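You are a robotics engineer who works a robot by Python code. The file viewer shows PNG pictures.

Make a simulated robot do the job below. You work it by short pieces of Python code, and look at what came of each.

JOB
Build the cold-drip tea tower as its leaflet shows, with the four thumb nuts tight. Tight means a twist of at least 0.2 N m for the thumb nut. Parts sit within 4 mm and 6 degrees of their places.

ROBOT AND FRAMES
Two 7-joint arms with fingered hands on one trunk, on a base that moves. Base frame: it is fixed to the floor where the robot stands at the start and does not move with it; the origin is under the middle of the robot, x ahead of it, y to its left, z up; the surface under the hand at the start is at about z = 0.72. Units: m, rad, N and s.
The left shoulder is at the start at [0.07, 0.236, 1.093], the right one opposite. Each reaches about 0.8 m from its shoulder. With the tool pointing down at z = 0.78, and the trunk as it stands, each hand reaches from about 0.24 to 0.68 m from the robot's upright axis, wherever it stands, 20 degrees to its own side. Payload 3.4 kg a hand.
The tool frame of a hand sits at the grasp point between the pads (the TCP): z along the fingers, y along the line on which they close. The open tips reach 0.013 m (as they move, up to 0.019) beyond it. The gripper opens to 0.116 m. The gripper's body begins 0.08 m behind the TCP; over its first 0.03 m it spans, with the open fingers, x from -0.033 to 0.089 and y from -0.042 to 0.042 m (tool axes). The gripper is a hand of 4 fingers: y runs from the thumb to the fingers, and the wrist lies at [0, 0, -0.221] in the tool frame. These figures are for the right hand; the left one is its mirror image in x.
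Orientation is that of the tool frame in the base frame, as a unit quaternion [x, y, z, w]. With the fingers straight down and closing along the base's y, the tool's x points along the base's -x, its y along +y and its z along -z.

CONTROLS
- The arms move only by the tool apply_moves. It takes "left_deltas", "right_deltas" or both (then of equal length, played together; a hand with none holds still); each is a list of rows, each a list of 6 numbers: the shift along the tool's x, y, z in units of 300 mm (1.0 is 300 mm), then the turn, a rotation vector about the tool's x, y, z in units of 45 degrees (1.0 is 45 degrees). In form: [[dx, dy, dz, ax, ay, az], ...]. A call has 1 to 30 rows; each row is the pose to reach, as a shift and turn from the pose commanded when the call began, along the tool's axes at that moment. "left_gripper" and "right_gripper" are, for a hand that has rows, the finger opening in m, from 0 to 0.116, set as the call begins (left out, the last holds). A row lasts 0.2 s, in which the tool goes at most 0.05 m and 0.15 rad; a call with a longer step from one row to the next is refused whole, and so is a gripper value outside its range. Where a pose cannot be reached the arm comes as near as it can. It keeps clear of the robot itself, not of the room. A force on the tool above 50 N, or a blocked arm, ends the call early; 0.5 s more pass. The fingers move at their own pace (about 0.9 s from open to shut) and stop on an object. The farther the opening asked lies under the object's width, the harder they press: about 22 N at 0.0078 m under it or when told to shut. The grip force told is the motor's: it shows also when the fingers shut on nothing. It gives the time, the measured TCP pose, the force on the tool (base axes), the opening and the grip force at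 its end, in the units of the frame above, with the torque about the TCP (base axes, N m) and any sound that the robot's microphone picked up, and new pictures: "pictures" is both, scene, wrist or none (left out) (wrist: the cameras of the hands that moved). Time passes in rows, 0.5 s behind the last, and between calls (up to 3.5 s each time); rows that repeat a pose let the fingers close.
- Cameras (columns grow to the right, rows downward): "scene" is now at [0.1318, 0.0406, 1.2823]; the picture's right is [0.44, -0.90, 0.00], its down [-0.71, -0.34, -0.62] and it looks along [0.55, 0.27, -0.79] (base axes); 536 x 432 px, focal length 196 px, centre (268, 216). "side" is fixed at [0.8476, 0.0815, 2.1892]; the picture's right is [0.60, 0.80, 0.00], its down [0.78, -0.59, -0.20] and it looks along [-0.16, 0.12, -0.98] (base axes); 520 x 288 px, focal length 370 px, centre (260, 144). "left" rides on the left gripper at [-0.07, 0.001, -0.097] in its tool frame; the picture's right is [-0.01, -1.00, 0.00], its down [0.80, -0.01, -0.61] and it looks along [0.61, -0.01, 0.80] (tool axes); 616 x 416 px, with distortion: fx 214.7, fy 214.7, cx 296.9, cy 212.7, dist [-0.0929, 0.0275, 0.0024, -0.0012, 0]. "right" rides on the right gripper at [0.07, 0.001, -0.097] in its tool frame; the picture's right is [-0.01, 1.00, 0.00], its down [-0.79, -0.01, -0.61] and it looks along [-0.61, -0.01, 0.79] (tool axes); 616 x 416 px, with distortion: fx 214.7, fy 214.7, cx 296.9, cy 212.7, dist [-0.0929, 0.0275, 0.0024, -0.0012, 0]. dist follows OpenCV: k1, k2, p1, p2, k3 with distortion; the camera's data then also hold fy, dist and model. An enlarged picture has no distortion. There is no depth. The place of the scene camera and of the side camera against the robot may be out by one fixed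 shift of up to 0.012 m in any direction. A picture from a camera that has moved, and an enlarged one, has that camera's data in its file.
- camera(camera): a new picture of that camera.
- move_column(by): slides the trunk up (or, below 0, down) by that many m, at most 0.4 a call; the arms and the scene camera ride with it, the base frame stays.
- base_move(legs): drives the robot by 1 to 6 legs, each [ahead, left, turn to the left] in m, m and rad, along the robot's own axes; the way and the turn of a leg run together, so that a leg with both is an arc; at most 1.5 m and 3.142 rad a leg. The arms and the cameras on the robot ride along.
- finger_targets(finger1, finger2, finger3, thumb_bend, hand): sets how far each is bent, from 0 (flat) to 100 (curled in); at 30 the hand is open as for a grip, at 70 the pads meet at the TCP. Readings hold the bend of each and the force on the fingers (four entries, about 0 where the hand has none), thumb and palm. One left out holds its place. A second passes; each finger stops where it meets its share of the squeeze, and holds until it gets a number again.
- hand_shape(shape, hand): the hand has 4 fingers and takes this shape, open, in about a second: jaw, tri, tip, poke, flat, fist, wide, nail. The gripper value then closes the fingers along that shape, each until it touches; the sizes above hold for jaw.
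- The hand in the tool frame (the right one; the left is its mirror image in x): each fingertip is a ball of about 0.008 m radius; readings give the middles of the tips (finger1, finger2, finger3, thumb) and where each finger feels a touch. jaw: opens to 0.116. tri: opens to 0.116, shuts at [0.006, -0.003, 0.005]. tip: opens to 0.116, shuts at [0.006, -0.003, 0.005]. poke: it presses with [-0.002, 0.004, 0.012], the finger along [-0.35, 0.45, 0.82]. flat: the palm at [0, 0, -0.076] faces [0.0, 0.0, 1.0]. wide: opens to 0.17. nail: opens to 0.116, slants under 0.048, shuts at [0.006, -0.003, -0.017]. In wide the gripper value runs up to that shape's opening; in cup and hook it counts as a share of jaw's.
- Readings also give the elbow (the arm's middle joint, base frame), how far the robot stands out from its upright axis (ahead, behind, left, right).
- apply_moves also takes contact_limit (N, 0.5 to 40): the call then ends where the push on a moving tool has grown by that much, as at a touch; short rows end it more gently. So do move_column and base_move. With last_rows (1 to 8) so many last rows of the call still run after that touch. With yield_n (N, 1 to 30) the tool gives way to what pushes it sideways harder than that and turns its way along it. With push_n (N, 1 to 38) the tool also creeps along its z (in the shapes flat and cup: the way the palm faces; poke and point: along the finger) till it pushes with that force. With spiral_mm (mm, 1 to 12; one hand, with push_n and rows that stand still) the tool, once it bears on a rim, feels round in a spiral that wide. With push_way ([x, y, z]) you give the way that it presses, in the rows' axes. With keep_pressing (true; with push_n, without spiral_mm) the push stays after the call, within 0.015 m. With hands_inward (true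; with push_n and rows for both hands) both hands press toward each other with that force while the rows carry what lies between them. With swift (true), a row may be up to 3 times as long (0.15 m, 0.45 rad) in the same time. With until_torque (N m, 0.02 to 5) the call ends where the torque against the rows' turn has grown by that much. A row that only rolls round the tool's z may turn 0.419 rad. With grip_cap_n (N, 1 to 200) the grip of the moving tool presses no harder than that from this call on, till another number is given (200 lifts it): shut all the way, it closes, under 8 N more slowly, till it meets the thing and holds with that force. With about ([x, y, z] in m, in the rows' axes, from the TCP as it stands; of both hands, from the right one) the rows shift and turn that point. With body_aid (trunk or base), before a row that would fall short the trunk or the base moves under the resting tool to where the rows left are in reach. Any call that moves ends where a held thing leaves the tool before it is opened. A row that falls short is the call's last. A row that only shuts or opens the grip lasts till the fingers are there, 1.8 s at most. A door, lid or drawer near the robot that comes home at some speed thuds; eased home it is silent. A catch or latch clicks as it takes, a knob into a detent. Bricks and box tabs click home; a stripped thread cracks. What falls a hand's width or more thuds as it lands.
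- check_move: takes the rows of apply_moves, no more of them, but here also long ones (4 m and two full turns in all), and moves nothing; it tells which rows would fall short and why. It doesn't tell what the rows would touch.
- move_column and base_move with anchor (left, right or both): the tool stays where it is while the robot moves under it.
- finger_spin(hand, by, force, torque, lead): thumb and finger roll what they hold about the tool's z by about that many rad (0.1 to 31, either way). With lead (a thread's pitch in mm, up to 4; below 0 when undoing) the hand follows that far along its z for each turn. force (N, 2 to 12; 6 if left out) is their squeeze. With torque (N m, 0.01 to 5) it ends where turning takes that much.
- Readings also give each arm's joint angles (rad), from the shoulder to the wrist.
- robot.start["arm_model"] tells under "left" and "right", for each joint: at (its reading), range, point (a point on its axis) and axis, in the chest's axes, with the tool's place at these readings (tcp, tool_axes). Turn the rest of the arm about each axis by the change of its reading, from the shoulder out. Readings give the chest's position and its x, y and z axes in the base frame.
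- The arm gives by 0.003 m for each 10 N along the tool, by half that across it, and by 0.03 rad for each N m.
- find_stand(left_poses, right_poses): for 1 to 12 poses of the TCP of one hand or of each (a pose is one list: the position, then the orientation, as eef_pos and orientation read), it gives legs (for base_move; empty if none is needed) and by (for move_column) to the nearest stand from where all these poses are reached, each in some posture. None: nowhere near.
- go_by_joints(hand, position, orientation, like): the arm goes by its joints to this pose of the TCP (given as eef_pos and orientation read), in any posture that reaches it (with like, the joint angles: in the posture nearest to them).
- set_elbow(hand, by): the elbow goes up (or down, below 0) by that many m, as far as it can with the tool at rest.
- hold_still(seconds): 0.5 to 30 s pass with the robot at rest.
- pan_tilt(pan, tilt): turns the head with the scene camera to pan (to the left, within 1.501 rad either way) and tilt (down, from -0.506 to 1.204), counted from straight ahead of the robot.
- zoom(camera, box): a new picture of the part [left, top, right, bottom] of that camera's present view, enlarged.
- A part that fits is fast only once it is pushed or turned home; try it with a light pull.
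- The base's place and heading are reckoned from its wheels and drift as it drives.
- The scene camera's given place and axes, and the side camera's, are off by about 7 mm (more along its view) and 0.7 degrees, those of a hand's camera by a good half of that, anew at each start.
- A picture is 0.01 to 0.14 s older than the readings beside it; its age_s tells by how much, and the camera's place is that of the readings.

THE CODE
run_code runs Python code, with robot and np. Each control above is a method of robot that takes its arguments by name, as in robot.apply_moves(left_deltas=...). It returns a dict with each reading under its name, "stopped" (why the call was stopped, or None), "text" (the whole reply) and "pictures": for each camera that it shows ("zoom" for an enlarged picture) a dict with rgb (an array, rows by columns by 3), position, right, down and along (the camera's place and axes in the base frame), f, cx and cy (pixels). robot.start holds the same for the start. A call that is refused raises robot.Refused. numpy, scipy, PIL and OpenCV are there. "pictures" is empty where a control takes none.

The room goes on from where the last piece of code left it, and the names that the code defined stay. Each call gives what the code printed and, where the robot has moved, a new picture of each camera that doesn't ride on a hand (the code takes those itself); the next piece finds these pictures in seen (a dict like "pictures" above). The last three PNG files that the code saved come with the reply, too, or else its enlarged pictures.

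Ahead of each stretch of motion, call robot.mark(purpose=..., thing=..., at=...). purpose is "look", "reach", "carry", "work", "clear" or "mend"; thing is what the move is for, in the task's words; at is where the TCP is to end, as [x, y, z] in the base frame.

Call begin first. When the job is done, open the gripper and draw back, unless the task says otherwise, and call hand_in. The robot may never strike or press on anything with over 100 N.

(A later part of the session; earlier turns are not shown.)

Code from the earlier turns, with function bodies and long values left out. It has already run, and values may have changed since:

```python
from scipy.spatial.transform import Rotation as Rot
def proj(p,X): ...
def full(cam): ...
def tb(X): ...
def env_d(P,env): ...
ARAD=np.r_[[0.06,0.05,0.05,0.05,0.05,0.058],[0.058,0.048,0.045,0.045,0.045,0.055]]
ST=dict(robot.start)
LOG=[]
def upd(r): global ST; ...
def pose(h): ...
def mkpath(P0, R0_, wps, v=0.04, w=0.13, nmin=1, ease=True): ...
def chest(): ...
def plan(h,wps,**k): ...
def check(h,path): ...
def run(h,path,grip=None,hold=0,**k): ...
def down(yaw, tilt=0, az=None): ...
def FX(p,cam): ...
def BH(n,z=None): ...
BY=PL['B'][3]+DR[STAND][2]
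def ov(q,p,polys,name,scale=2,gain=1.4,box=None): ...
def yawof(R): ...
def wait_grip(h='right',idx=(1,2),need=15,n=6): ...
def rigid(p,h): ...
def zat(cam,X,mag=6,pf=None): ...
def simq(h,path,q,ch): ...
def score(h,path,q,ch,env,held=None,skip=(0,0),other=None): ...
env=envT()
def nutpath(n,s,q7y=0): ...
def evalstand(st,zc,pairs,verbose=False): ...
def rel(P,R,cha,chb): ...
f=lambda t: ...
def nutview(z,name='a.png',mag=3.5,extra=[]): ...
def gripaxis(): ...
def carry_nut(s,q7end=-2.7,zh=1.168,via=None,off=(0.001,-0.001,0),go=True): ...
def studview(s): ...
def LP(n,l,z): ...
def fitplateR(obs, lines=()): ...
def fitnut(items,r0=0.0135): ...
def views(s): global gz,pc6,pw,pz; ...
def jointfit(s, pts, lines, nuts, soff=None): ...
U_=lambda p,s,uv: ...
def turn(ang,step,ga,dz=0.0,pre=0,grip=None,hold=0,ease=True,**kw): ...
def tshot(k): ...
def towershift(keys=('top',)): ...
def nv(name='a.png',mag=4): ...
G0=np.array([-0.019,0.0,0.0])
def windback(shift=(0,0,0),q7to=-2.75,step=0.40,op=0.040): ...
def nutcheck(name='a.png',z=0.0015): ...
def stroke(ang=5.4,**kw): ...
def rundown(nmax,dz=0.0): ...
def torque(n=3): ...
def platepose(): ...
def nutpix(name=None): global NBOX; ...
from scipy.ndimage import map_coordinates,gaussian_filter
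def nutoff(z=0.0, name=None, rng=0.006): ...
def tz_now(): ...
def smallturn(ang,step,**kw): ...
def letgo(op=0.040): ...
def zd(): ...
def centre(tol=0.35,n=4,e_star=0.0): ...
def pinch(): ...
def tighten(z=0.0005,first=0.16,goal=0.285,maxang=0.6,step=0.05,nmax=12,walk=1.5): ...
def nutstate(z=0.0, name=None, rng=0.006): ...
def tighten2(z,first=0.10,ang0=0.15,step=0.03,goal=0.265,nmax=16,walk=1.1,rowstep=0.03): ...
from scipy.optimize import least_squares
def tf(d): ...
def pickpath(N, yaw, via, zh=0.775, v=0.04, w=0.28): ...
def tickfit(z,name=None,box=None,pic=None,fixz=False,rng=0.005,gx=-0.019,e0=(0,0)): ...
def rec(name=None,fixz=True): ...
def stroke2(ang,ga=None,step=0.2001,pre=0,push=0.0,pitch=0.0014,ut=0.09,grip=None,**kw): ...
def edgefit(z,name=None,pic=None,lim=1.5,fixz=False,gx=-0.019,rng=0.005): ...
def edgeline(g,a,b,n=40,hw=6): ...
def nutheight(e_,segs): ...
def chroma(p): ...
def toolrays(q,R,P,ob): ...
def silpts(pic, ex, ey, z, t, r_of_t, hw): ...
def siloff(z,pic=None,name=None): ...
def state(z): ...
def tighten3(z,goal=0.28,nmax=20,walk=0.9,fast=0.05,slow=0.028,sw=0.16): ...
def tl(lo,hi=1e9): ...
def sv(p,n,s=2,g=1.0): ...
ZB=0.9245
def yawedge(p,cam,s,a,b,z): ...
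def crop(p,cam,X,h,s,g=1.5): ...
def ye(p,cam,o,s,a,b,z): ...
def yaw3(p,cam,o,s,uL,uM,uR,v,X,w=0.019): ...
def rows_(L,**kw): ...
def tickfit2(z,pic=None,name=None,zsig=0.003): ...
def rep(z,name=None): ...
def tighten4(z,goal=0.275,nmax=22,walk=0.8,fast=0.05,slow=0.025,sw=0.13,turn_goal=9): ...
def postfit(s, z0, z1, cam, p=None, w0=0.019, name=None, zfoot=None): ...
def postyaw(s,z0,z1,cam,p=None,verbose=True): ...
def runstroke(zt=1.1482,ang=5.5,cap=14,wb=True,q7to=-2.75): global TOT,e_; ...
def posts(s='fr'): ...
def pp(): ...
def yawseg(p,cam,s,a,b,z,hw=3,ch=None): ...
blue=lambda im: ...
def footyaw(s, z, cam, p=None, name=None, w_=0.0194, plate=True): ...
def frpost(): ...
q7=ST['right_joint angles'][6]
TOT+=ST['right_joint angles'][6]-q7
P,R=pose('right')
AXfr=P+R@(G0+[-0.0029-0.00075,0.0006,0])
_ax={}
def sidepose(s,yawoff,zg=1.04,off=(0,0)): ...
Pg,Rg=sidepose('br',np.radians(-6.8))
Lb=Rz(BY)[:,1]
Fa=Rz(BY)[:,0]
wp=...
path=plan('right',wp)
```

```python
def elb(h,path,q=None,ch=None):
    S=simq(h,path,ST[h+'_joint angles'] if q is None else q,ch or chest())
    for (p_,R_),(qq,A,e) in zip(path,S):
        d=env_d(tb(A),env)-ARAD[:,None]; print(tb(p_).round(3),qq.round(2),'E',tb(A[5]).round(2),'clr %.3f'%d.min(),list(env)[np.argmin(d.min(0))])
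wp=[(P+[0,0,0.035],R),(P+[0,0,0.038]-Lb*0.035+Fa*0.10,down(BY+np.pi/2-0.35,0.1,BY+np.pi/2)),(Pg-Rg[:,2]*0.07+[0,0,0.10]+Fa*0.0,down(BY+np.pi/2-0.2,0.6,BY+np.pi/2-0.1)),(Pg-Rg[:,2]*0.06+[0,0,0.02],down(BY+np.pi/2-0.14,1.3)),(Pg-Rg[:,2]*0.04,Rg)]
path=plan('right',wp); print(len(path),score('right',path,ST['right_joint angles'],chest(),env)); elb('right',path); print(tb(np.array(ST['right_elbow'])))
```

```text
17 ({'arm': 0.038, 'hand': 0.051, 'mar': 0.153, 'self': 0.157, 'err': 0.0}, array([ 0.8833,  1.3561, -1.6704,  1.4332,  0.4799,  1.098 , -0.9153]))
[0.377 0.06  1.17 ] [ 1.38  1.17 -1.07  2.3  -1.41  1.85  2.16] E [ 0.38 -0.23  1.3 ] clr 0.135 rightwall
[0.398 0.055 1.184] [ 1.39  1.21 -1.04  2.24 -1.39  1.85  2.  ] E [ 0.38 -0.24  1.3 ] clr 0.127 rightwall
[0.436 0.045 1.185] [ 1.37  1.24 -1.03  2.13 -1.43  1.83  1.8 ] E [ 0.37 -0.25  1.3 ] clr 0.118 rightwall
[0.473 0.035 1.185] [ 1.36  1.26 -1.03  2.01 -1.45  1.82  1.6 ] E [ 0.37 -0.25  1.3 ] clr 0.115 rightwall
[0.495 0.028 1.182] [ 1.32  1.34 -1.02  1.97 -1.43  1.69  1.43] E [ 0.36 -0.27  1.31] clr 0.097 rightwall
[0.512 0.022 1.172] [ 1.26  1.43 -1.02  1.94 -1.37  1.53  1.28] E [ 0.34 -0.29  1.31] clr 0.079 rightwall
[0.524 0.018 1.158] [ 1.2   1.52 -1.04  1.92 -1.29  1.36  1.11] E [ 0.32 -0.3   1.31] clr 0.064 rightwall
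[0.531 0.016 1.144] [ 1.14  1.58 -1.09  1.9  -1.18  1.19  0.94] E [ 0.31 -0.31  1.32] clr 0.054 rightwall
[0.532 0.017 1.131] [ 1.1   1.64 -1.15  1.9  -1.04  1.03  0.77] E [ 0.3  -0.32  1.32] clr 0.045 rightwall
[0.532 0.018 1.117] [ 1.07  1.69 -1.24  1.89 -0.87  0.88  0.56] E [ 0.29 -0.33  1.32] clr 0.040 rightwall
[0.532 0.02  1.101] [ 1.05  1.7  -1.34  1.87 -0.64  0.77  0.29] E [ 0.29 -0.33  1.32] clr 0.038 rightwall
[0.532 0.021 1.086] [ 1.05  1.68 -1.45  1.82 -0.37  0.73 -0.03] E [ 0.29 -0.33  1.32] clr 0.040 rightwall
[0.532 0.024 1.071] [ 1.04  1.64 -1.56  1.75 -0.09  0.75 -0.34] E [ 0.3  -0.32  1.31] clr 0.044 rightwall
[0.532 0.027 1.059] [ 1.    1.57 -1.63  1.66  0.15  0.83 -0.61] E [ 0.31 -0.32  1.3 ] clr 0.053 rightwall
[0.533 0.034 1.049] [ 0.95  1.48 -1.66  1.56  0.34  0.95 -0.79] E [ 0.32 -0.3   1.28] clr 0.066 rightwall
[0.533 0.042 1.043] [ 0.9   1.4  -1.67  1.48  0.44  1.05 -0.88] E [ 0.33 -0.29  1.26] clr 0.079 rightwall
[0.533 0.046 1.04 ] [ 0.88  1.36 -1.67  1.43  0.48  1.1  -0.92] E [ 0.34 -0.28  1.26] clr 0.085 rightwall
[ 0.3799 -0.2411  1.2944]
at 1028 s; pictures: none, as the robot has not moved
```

```python
robot.mark(purpose='mend',thing='back-right dark post, turned in its socket',at=[float(v) for v in Pg])
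path0=[(P+[0,0,0.0015],R),(P+[0,0,0.003],R)]+mkpath(P+[0,0,0.003],R,wp)
r=run('right',path0,grip=0.05); print(r['stopped'],ST['right_wrist_force'],np.round(ST['right_joint angles'],2),tb(np.array(ST['right_elbow'])),ST['right_fingertips'])
p=rigid(full('right'),'right'); q=FX(p,'right')
def postpoly(s,yawoff,z0=0.93,z1=1.12,off=(0,0)):
    return [np.array([BH(s,z)+np.r_[off,0]+Rz(BY+yawoff)@[sx*0.0097,sy*0.0097,0] for z in np.linspace(z0,z1,12)]) for sx in(-1,1) for sy in(-1,1)]
ov(q,p,postpoly('br',np.radians(-6.8)),'a.png',2,1.6)
for s,z,cam in (('br',ZB,'side'),('br',ZB,'scene'),('fr',ZB,'side'),('fr',ZB,'scene')):
    try: print(s,z,cam,footyaw(s,z,cam))
    except Exception as e: print(s,z,cam,'x',e)
print(towershift(('top','base')))
```

```text
None [-0.3, 0.0, -0.1] [ 0.91  1.36 -1.71  1.44  0.5   1.1  -0.94] [ 0.3343 -0.2845  1.259 ] [[0.0188, 0.0336, 0.005], [-0.0193, 0.0338, 0.005], [-0.0186, -0.0326, 0.0052], [0.0199, -0.0327, 0.0051]]
br 0.9245 side [(8.9, 0.083), (6.4, 0.308)]
br 0.9245 scene [(-5.9, 0.173), (-4.8, 0.069)]
fr 0.9245 side [(-4.9, 0.031), (-4.7, 0.082)]
fr 0.9245 scene [(-3.7, 0.055), (-4.4, 0.256)]
{'ctr': [0.4, 0.9], 'base': [-0.0, -0.0]}
at 1032 s; pictures: scene, side, a.png
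```

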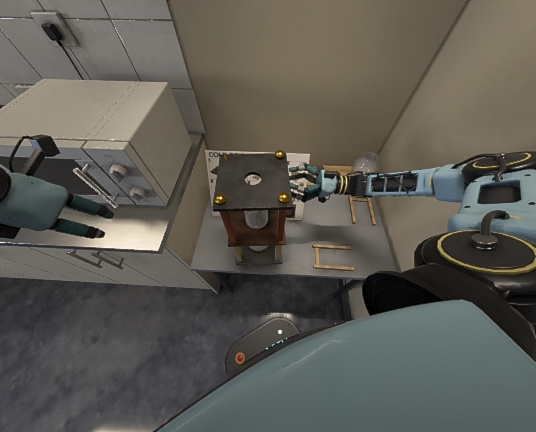

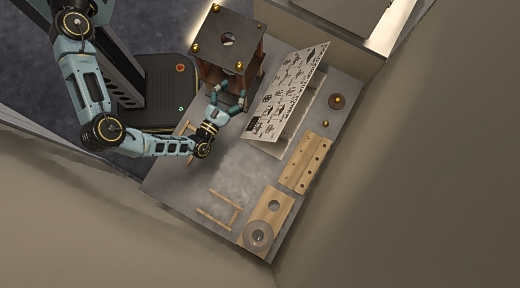

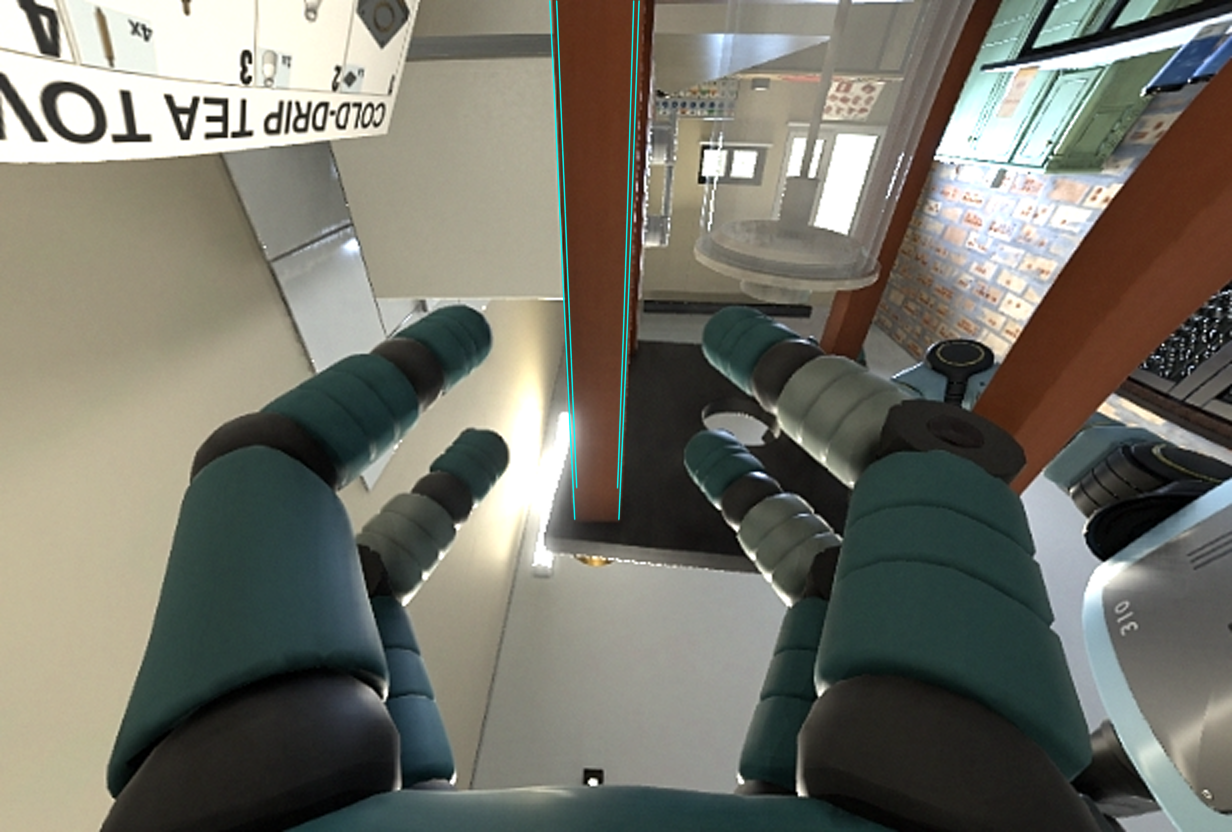

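```python
ZU=1.132-0.009
def lineyaw(p,cam,m,t_,n_,L,hw=0.003,N=40):
    q=FX(p,cam); im=np.asarray(p['rgb']).astype(float); G=[gaussian_filter(np.log(im[...,k]+8),0.8) for k in range(3)]
    tt=np.linspace(-L,L,N); c=np.zeros(2)
    for h_ in (hw,0.0008):
        ss=np.linspace(-h_,h_,61); off=[]
        for ti in tt:
            o=c[0]+c[1]*ti; uv=proj(q,m+ti*t_+(o+ss[:,None])*n_)-0.5; gr=np.linalg.norm([np.gradient(map_coordinates(g,uv[:,::-1].T,order=1)) for g in G],axis=0); k=gr.argmax(); W=np.clip(gr-0.55*gr[k],0,None); off.append(o+W@ss/W.sum())
        off=np.array(off); f_=least_squares(lambda c:(off-c[0]-c[1]*tt)/0.00005,[np.median(off),0],loss='cauchy',x_scale=[1e-4,0.01]); c=f_.x
    d=t_+c[1]*n_; return round(float(np.degrees(np.arctan2(np.cross(t_,d)[2],t_@d))),2),round(c[0]*1000,2),round(float(np.median(np.abs(f_.fun))*0.05),3),[(m+ti*t_+o*n_)[None] for ti,o in zip(tt[::3],off[::3])]
def topyaw(s,name='a.png',zu=None):
    zu=ZU if zu is None else zu
    p=zat('right',BH(s,zu)-Lb*0.012+Fa*(-0.01 if s=='br' else 0.01),5); a=lineyaw(p,'right',BH(s,zu)-Lb*0.0097,Fa,-Lb,0.0075); 
    b=lineyaw(p,'right',BH(s,zu)-Lb*0.0195+Fa*(-0.008 if s=='br' else 0.008),Fa,-Lb,0.022,hw=0.0025)
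    ov(FX(p,'right'),p,a[3]+b[3],name,1.8,2.0); return a[:3],b[:3]
print(topyaw('br'))
```

```text
((-5.84, np.float64(-1.56), 0.054), (0.18, np.float64(0.07), 0.012))
at 1032 s; pictures: a.png
```

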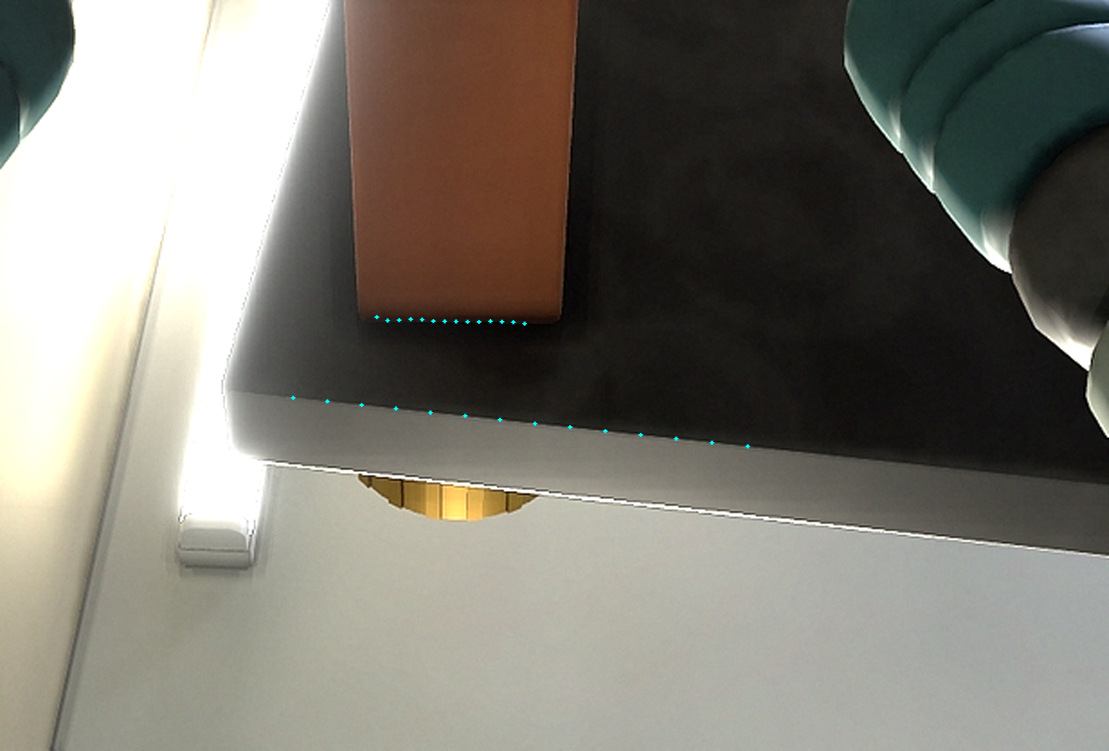

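```python
path=plan('right',[(Pg,Rg)],v=0.015); r=run('right',path,grip=0.036); r=run('right',[(Pg,Rg)],grip=0.0,grip_cap_n=200)
def prep(): print('t %.1f'%ST['clock'],'yaw %.1f'%np.degrees(np.arctan2(pose('right')[1][1,2],pose('right')[1][0,2])-BY-np.pi/2),'F',(Rz(-BY)@ST['right_wrist_force']).round(1),'T',ST['right_ft_torque'],'ff',ST['right_finger forces'][:4],'tips',np.round(np.array(ST['right_fingertips'])[:,1:]*1000,1).tolist(),ST['stopped'] or '',ST.get('sound',''))
prep(); print(ST['right_touch']); print(towershift(('top','base'))); print(topyaw('br')); sv(full('right'),'b.png',1.6,1.5)
```

```text
t 1034.3 yaw -6.7 F [0.4 0.  0.9] T [0.03, 0.0, 0.01] ff [0.6, 0.9, 0.8, 0.1] tips [[17.0, 4.5], [17.7, 5.3], [-16.9, 5.5], [-17.2, 5.4]]  
[[0.0195, 0.0103, 0.0041], [-0.0191, 0.0093, 0.0044], [-0.0191, -0.01, 0.0054], [0.0189, -0.0103, 0.0052]]
{'ctr': [0.1, 0.5], 'base': [0.0, 0.0]}
((-6.59, np.float64(1.26), 0.006), (0.06, np.float64(2.37), 0.004))
at 1034 s; pictures: scene, side, a.png, b.png
```

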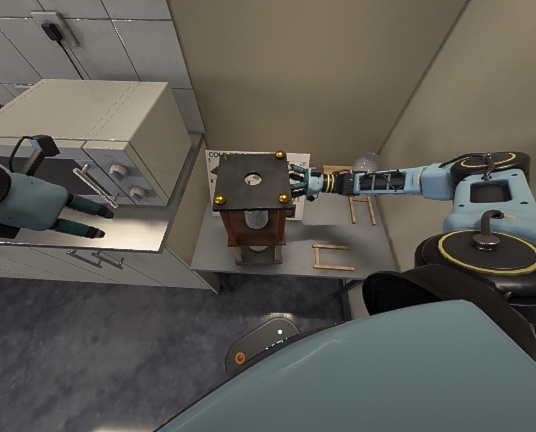

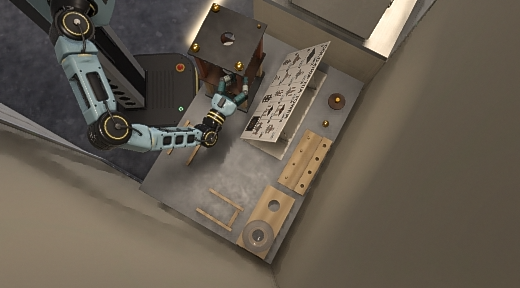

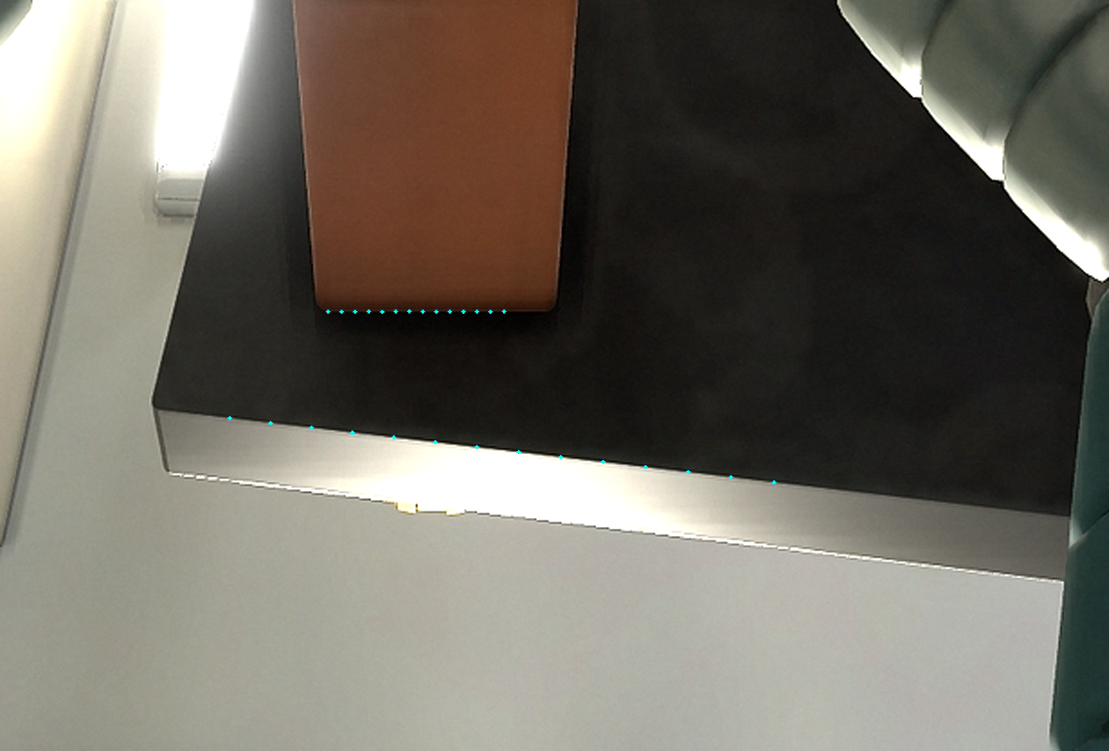

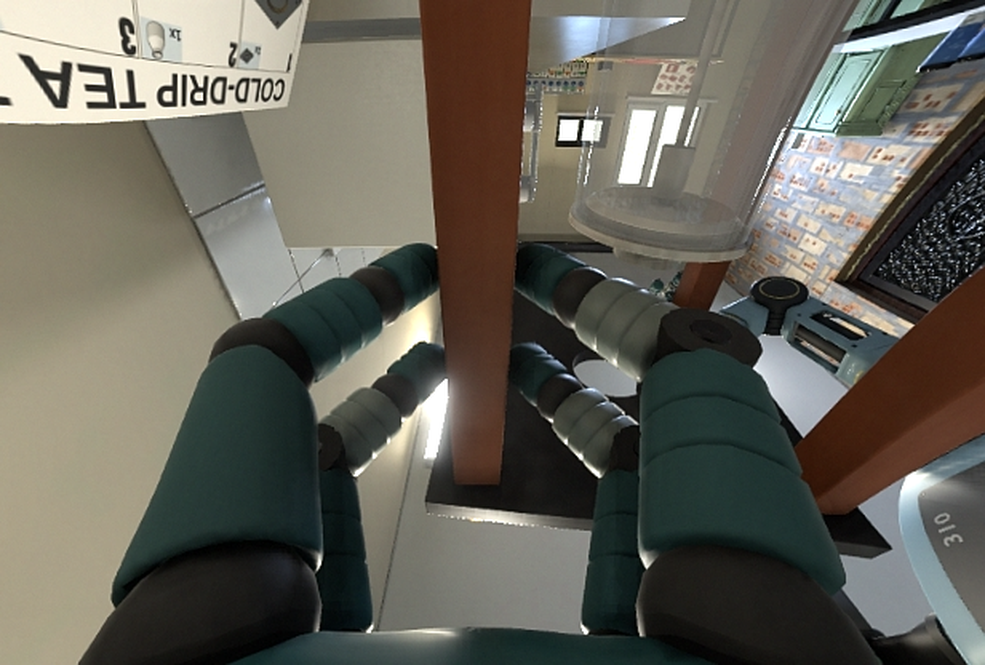

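```python
wait_grip(idx=(0,1,2,3),need=7,n=2); prep()
def twist(deg,step=1.5,ut=0.3,ab=(0,0,0.003)):
    n=int(np.ceil(abs(deg)/step)); P,R=pose('right'); ax=R.T@[0,0,1.]
    rows=[[0,0,0]+[float(v) for v in ax*np.radians(deg)*(k+1)/n/(np.pi/4)] for k in range(n)]
    upd(robot.apply_moves(right_deltas=rows,about=list(ab),until_torque=ut)); prep()
twist(4.5,step=1.0); print(topyaw('br')); print(towershift(('top','base')))
```

```text
t 1035.7 yaw -6.7 F [1.2 0.8 0.4] T [0.07, 0.01, -0.01] ff [20.4, 19.6, 19.1, 0.0] tips [[15.5, 3.8], [13.9, 3.7], [-15.7, 3.9], [-15.2, 4.2]]  
t 1037.0 yaw -2.3 F [ 1.9 -0.1 -1.1] T [0.08, 0.03, -0.23] ff [22.1, 20.7, 21.5, 0.0] tips [[14.5, 4.5], [13.9, 3.7], [-13.3, 4.0], [-14.5, 4.2]]  
((-6.0, np.float64(-0.88), 0.019), (0.38, np.float64(0.28), 0.006))
{'ctr': [-0.1, 0.0], 'base': [0.0, -0.0]}
at 1037 s; pictures: scene, side, a.png
```

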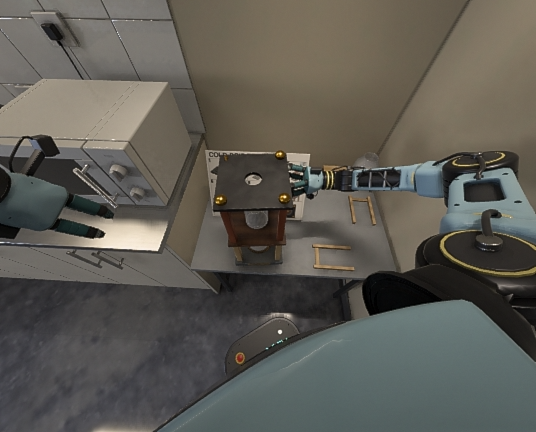

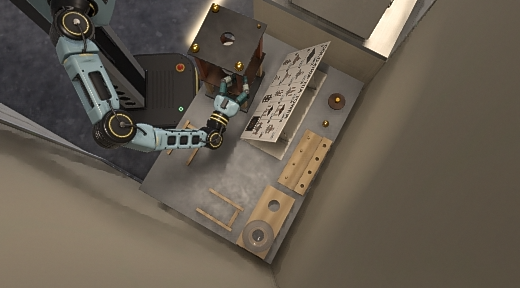

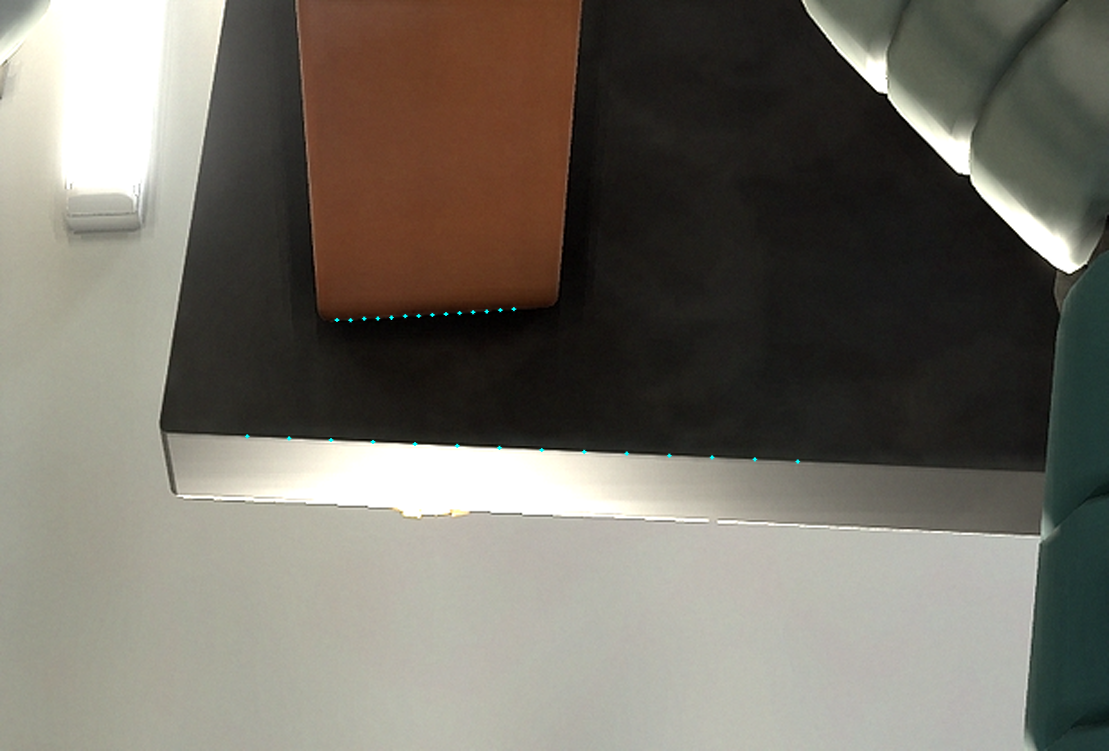

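```python
twist(4.0,step=1.0,ut=0.25); print(topyaw('br')); print(towershift(('top','base')))
```

```text
t 1038.3 yaw 1.3 F [0.7 0.3 2.2] T [0.08, 0.07, -0.25] ff [22.2, 20.9, 22.4, 0.0] tips [[16.0, 4.6], [15.7, 5.2], [-13.3, 4.0], [-14.5, 4.2]]  
((-5.14, np.float64(-1.02), 0.022), (1.1, np.float64(0.23), 0.004))
{'ctr': [-0.6, -0.9], 'base': [0.0, -0.0]}
at 1038 s; pictures: scene, side, a.png
```

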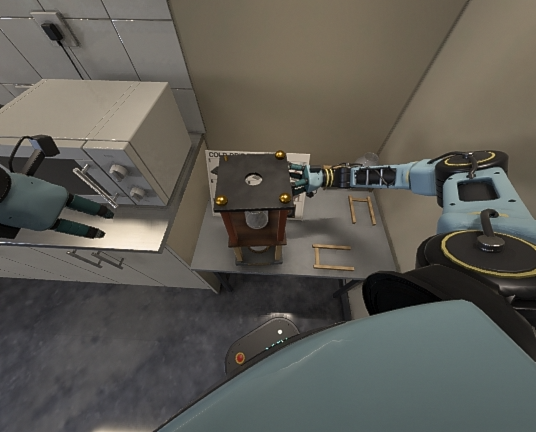

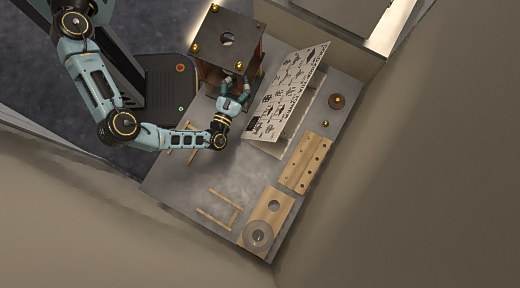

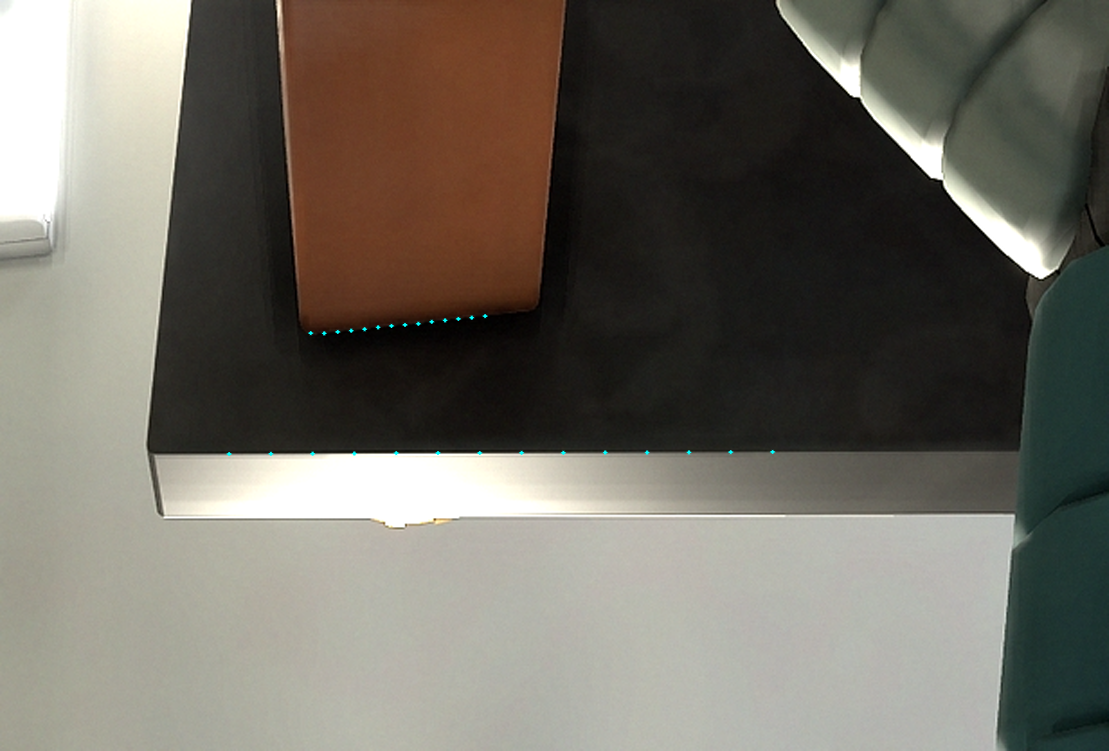

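```python
twist(5.0,step=1.25,ut=0.2); print(topyaw('br')); print(towershift(('top','base')))
```

```text
t 1039.6 yaw 6.3 F [1.  0.4 1.5] T [0.01, 0.04, -0.39] ff [23.0, 22.9, 24.0, 0.0] tips [[16.0, 4.6], [15.7, 5.2], [-12.6, 2.6], [-13.2, 3.5]]  
((-4.17, np.float64(-0.78), 0.01), (1.84, np.float64(0.63), 0.005))
{'ctr': [-1.4, -2.9], 'base': [0.1, 0.0]}
at 1040 s; pictures: scene, side, a.png
```

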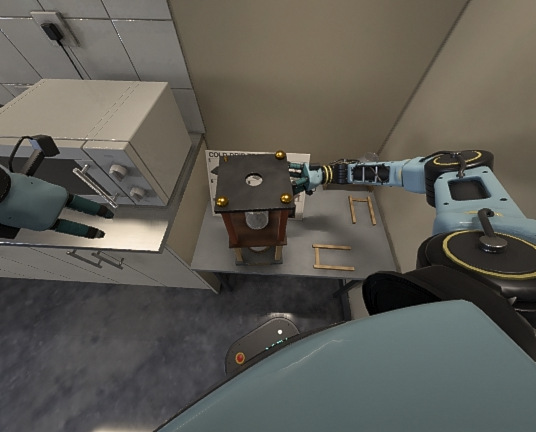

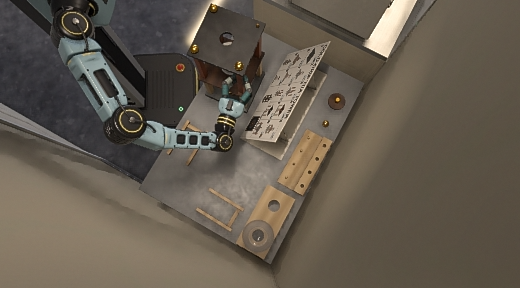

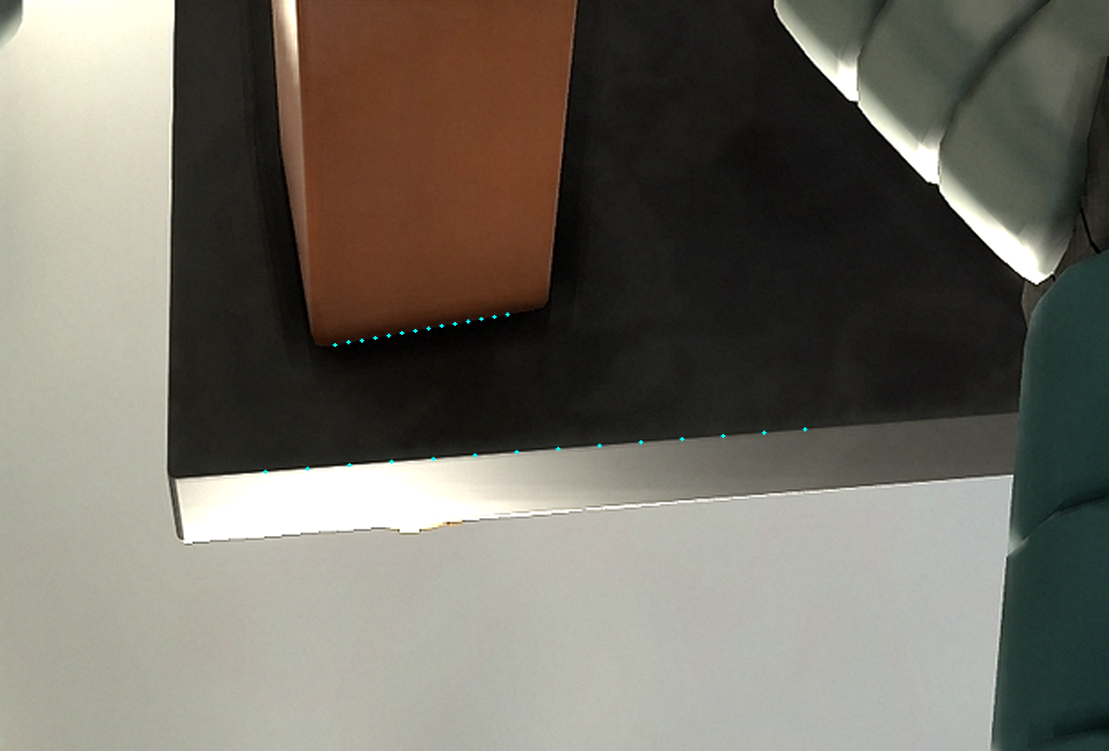

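```python
upd(robot.hold_still(seconds=3)); prep(); print(topyaw('br'),topyaw('br')); print(towershift(('top','base')))
```

```text
t 1042.6 yaw 6.3 F [2.3 1.4 0.9] T [0.02, 0.03, -0.41] ff [22.3, 22.0, 22.9, 0.0] tips [[16.0, 4.6], [15.7, 5.2], [-12.6, 2.6], [-13.8, 3.3]]  
((-3.94, np.float64(-0.83), 0.013), (2.05, np.float64(0.64), 0.006)) ((-3.97, np.float64(-0.83), 0.015), (2.04, np.float64(0.64), 0.006))
{'ctr': [-1.5, -2.9], 'base': [0.0, 0.0]}
at 1043 s; pictures: scene, side, a.png
```

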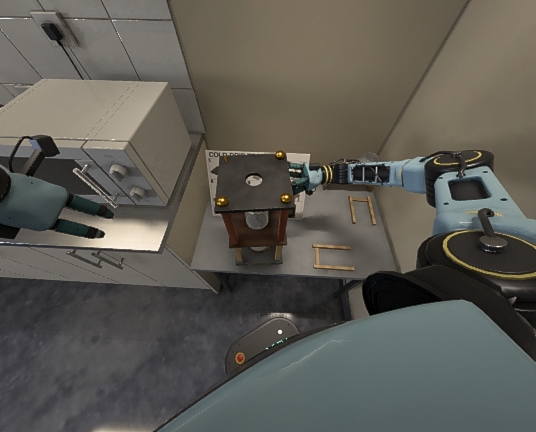

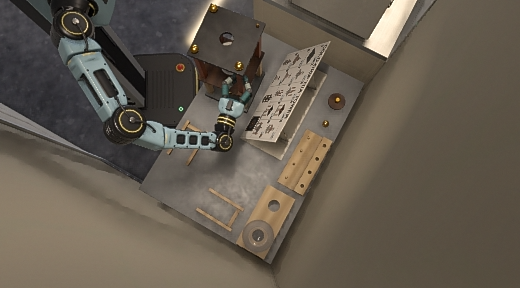

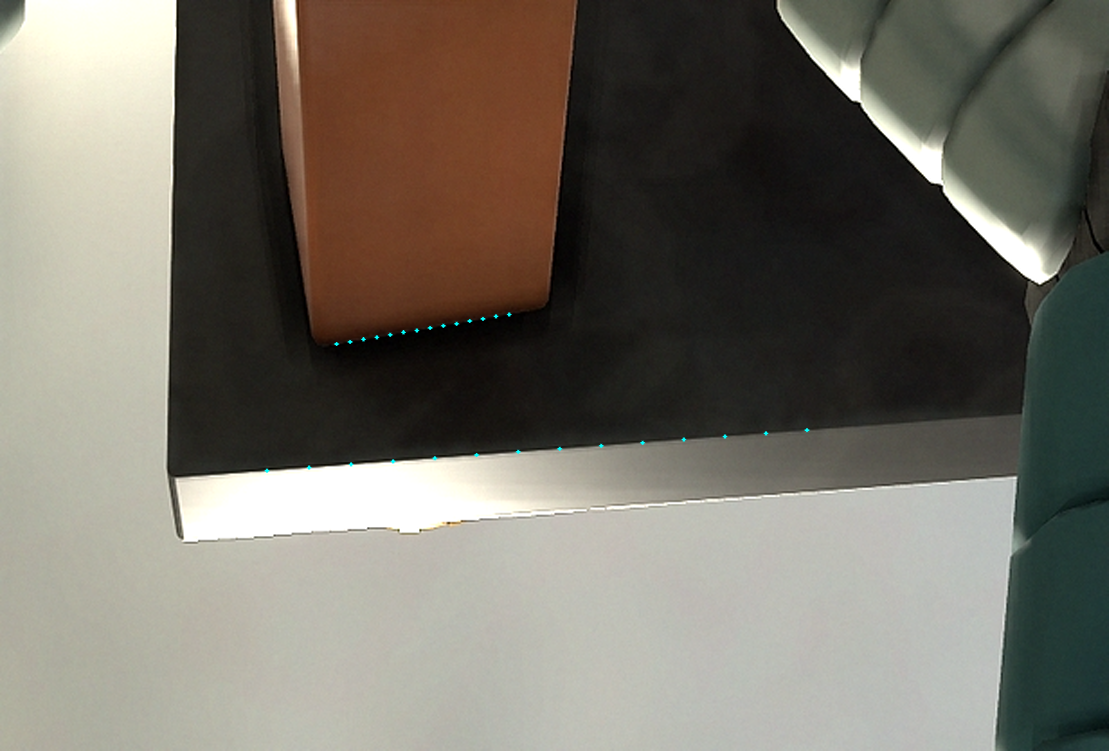

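```python
twist(-13,step=2.2,ut=1.0); print(topyaw('br')); print(towershift(('top','base')))
```

```text
t 1044.3 yaw -6.2 F [-0.2  0.5  3.5] T [0.02, 0.01, -0.12] ff [21.4, 21.8, 21.8, 0.1] tips [[14.3, 2.7], [13.7, 2.4], [-14.8, 4.8], [-15.6, 4.5]]  
((-6.08, np.float64(-1.47), 0.011), (0.51, np.float64(-0.04), 0.004))
{'ctr': [0.1, 0.5], 'base': [0.1, 0.0]}
at 1044 s; pictures: scene, side, a.png
```

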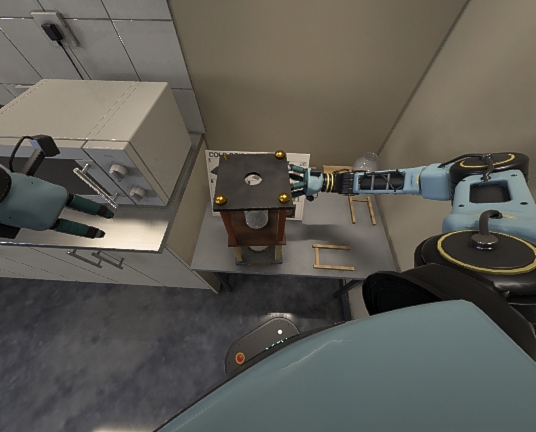

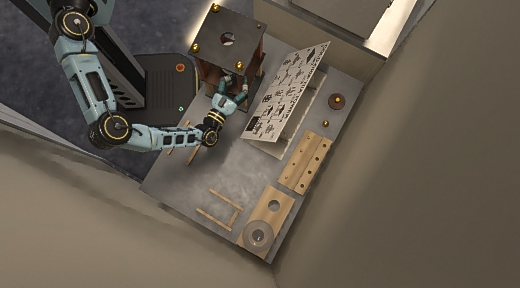

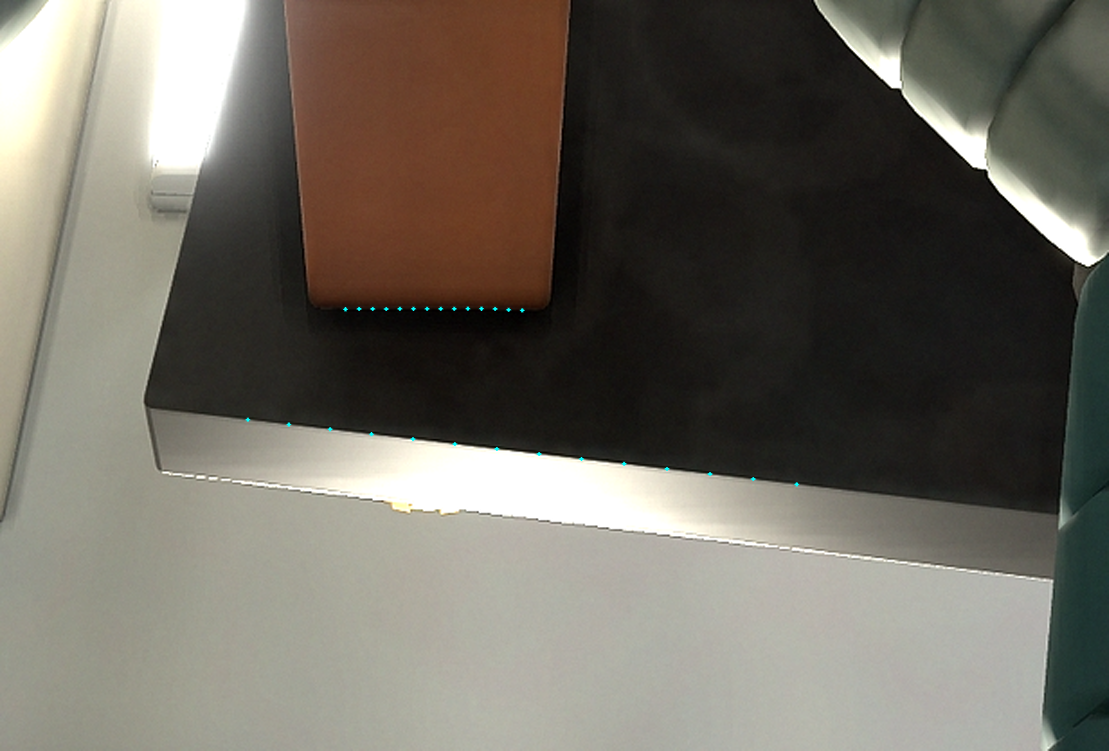

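```python
L_=[]
for s in LOG:
    if 'right_eef_pos' in s and 1.14<s['right_eef_pos'][2]<1.155:
        R_=Rot.from_quat(s['right_orientation']).as_matrix(); a=np.array(s['right_eef_pos'])+R_@G0
        if np.linalg.norm(a[:2]-BH('br')[:2])<0.02:
            yx=np.arctan2(R_[1,0],R_[0,0]); tz=s['right_ft_torque'][2]-np.cross(R_@G0,s['right_wrist_force'])[2]*0.5
            L_.append('%.1f yaw %.3f q7 %.3f pt(ph=.07) %.3f tz %.3f ff %s Ft %s axis %s z %.4f'%(s['clock'],yawof(R_),s['right_joint angles'][6],(0.07+yx)%(np.pi/10),tz,s['right_finger forces'][1:3],(R_.T@s['right_wrist_force']).round(1),((a[:2]-BH('br')[:2])*1000).round(1),s['right_eef_pos'][2]))
print('\n'.join(L_[-48:]))
```

```text
789.3 yaw 1.847 q7 1.363 pt(ph=.07) 0.032 tz -0.045 ff [18.2, 18.7] Ft [ 0.9 -1.6  1.9] axis [ 0.7 -0.9] z 1.1460
790.3 yaw 1.847 q7 1.363 pt(ph=.07) 0.032 tz -0.037 ff [18.3, 18.6] Ft [-0.4 -1.3  2.2] axis [ 0.7 -0.9] z 1.1460
791.3 yaw 1.847 q7 1.363 pt(ph=.07) 0.032 tz -0.067 ff [18.3, 18.6] Ft [ 0.5 -1.4  3.1] axis [ 0.7 -0.9] z 1.1460
796.4 yaw 1.802 q7 1.408 pt(ph=.07) 0.301 tz 0.010 ff [18.1, 17.9] Ft [ 0.3 -1.1  2.5] axis [ 0.3 -1.3] z 1.1457
797.9 yaw 1.752 q7 1.457 pt(ph=.07) 0.251 tz 0.078 ff [17.8, 17.7] Ft [-0.7 -0.9  3.5] axis [ 0.8 -1.3] z 1.1473
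799.8 yaw 1.702 q7 1.508 pt(ph=.07) 0.202 tz 0.114 ff [18.4, 18.5] Ft [ 0.1 -0.4  0.6] axis [-0.   0.2] z 1.1463
801.4 yaw 1.654 q7 1.562 pt(ph=.07) 0.153 tz 0.108 ff [18.3, 18.8] Ft [0.2 0.2 0.8] axis [-0.3  0.1] z 1.1472
803.3 yaw 1.647 q7 1.566 pt(ph=.07) 0.146 tz -0.065 ff [0.1, 0.1] Ft [-0.4  0.6 -0.3] axis [-0.5  0.2] z 1.1476
804.4 yaw 2.092 q7 1.101 pt(ph=.07) 0.277 tz 0.006 ff [0.0, 0.0] Ft [ 0.5 -0.6 -0.7] axis [ 0.1 -0.5] z 1.1480
804.9 yaw 2.092 q7 1.101 pt(ph=.07) 0.277 tz 0.024 ff [0.1, 0.0] Ft [-0.3 -0.4  0.5] axis [ 0.1 -0.3] z 1.1467
810.0 yaw 2.092 q7 1.101 pt(ph=.07) 0.277 tz 0.030 ff [19.9, 20.3] Ft [-0.3 -1.1  0.7] axis [ 0.4 -0.3] z 1.1462
815.1 yaw 2.058 q7 1.134 pt(ph=.07) 0.243 tz 0.132 ff [20.5, 20.3] Ft [0.5 0.9 3.4] axis [ 0.6 -0.1] z 1.1466
816.7 yaw 2.036 q7 1.155 pt(ph=.07) 0.221 tz 0.133 ff [20.6, 21.1] Ft [ 0.3 -0.3  1.6] axis [-0.2 -1.7] z 1.1462
818.4 yaw 2.010 q7 1.187 pt(ph=.07) 0.195 tz 0.189 ff [21.1, 21.6] Ft [-0.2 -1.   0.9] axis [ 0.4 -1.1] z 1.1465
819.9 yaw 1.991 q7 1.201 pt(ph=.07) 0.176 tz 0.205 ff [21.9, 21.4] Ft [0.1 0.6 0.8] axis [ 0.8 -0.5] z 1.1465
821.2 yaw 1.969 q7 1.225 pt(ph=.07) 0.155 tz 0.256 ff [21.9, 21.7] Ft [ 1.4 -0.6  1.4] axis [ 0.7 -0.4] z 1.1465
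822.7 yaw 1.953 q7 1.246 pt(ph=.07) 0.138 tz 0.212 ff [21.8, 21.9] Ft [ 0.3 -0.2  1.1] axis [-0.7 -1.9] z 1.1465
824.1 yaw 1.926 q7 1.271 pt(ph=.07) 0.111 tz 0.215 ff [21.9, 22.1] Ft [ 0.6 -0.5  0. ] axis [-0.7 -2. ] z 1.1465
825.8 yaw 1.903 q7 1.299 pt(ph=.07) 0.088 tz 0.213 ff [21.9, 22.0] Ft [-0.1 -0.3  1.2] axis [ 0.3 -1.9] z 1.1467
827.2 yaw 1.885 q7 1.318 pt(ph=.07) 0.070 tz 0.226 ff [21.8, 21.9] Ft [0.3 0.4 3.4] axis [ 0.1 -2.1] z 1.1469
828.6 yaw 1.862 q7 1.339 pt(ph=.07) 0.047 tz 0.251 ff [22.3, 21.8] Ft [ 0.9 -0.2  1.7] axis [ 0.6 -1.7] z 1.1468
830.0 yaw 1.843 q7 1.361 pt(ph=.07) 0.028 tz 0.231 ff [22.2, 22.3] Ft [ 0.5 -1.2 -0.6] axis [ 0.6 -0.9] z 1.1480
831.7 yaw 1.817 q7 1.386 pt(ph=.07) 0.002 tz 0.225 ff [22.7, 22.0] Ft [0.5 0.5 0.7] axis [ 1.2 -1. ] z 1.1480
833.1 yaw 1.799 q7 1.408 pt(ph=.07) 0.298 tz 0.268 ff [22.4, 22.0] Ft [0.3 0.2 2.6] axis [ 1. -1.] z 1.1483
834.7 yaw 1.775 q7 1.433 pt(ph=.07) 0.274 tz 0.256 ff [22.4, 22.5] Ft [-1.   0.4  1.5] axis [ 0.4 -1.7] z 1.1465
836.5 yaw 1.745 q7 1.466 pt(ph=.07) 0.244 tz 0.011 ff [19.5, 19.7] Ft [ 0.7 -0.1  0.5] axis [ 0.7 -2.9] z 1.1479
838.5 yaw 1.742 q7 1.466 pt(ph=.07) 0.241 tz 0.017 ff [0.1, 0.0] Ft [ 0.3  0.3 -1. ] axis [ 0.7 -2.5] z 1.1483
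839.9 yaw 1.742 q7 1.470 pt(ph=.07) 0.241 tz -0.003 ff [0.2, 0.1] Ft [ 0.1  0.3 -0.9] axis [-0.2  1.2] z 1.1468
841.5 yaw 1.840 q7 1.361 pt(ph=.07) 0.025 tz -0.046 ff [8.5, 8.4] Ft [-0.5 -0.5  1.2] axis [-0.8  0.7] z 1.1475
843.2 yaw 1.700 q7 1.513 pt(ph=.07) 0.199 tz -0.035 ff [0.1, 0.1] Ft [-0.4  0.6  0.4] axis [0.2 0.3] z 1.1476
848.3 yaw 1.702 q7 1.513 pt(ph=.07) 0.202 tz 0.013 ff [12.7, 12.3] Ft [-1.4  0.7  2.5] axis [-0.1  0.7] z 1.1472
849.8 yaw 1.721 q7 1.491 pt(ph=.07) 0.220 tz 0.012 ff [13.1, 11.9] Ft [-1.8  0.8  1.5] axis [0.  0.5] z 1.1472
852.2 yaw 1.748 q7 1.463 pt(ph=.07) 0.247 tz -0.028 ff [13.6, 12.2] Ft [-0.9  0.9  1.4] axis [0.4 0.6] z 1.1468
854.7 yaw 1.773 q7 1.438 pt(ph=.07) 0.273 tz -0.076 ff [13.7, 12.1] Ft [-1.2  0.7  0.7] axis [0.3 0.9] z 1.1468
857.3 yaw 1.799 q7 1.408 pt(ph=.07) 0.298 tz -0.019 ff [13.4, 12.5] Ft [-1.9  0.9  1. ] axis [-0.2 -0. ] z 1.1473
862.8 yaw 1.671 q7 1.539 pt(ph=.07) 0.170 tz -0.002 ff [0.0, 0.0] Ft [0.3 0.2 0.2] axis [ 0.6 -0.9] z 1.1474
868.0 yaw 1.674 q7 1.539 pt(ph=.07) 0.173 tz 0.035 ff [18.7, 18.4] Ft [0.8 0.5 2.5] axis [ 0.8 -1.1] z 1.1471
868.6 yaw 1.694 q7 1.517 pt(ph=.07) 0.193 tz -0.017 ff [18.5, 18.2] Ft [0.1 0.7 0.7] axis [ 2.  -1.9] z 1.1469
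869.3 yaw 1.717 q7 1.492 pt(ph=.07) 0.216 tz -0.051 ff [18.2, 18.7] Ft [0.8 0.1 0.6] axis [ 2.1 -1.5] z 1.1466
870.0 yaw 1.742 q7 1.466 pt(ph=.07) 0.241 tz -0.071 ff [18.0, 18.5] Ft [0.5 0.1 1.5] axis [ 2.5 -1.5] z 1.1469
870.7 yaw 1.766 q7 1.438 pt(ph=.07) 0.265 tz -0.054 ff [18.0, 18.4] Ft [-0.2  0.4  0.7] axis [ 0.5 -2.7] z 1.1464
872.6 yaw 1.485 q7 1.738 pt(ph=.07) 0.298 tz 0.048 ff [0.1, 0.0] Ft [ 1.   0.2 -0.3] axis [ 0.7 -0.7] z 1.1479
875.0 yaw 1.485 q7 1.735 pt(ph=.07) 0.298 tz -0.022 ff [19.5, 19.4] Ft [-0.5  0.2  1. ] axis [ 1.  -1.4] z 1.1477
875.8 yaw 1.504 q7 1.717 pt(ph=.07) 0.004 tz -0.060 ff [19.5, 19.5] Ft [ 0.4 -0.   1.6] axis [ 0.8 -1.1] z 1.1478
876.7 yaw 1.531 q7 1.695 pt(ph=.07) 0.030 tz -0.079 ff [19.4, 20.0] Ft [-1.4 -0.1  0.7] axis [ 0.4 -1.6] z 1.1478
877.4 yaw 1.552 q7 1.669 pt(ph=.07) 0.052 tz -0.138 ff [19.9, 19.9] Ft [0.4 0.8 0. ] axis [0.1 0.3] z 1.1475
878.0 yaw 1.571 q7 1.648 pt(ph=.07) 0.070 tz -0.198 ff [19.8, 20.5] Ft [-1.4 -0.2  1.1] axis [-0.2  0.4] z 1.1475
879.0 yaw 1.540 q7 1.681 pt(ph=.07) 0.039 tz 0.039 ff [0.0, 0.1] Ft [-0.5  0.1 -0.5] axis [1.3 0.1] z 1.1510
at 1044 s; pictures: none, as the robot has not moved
```

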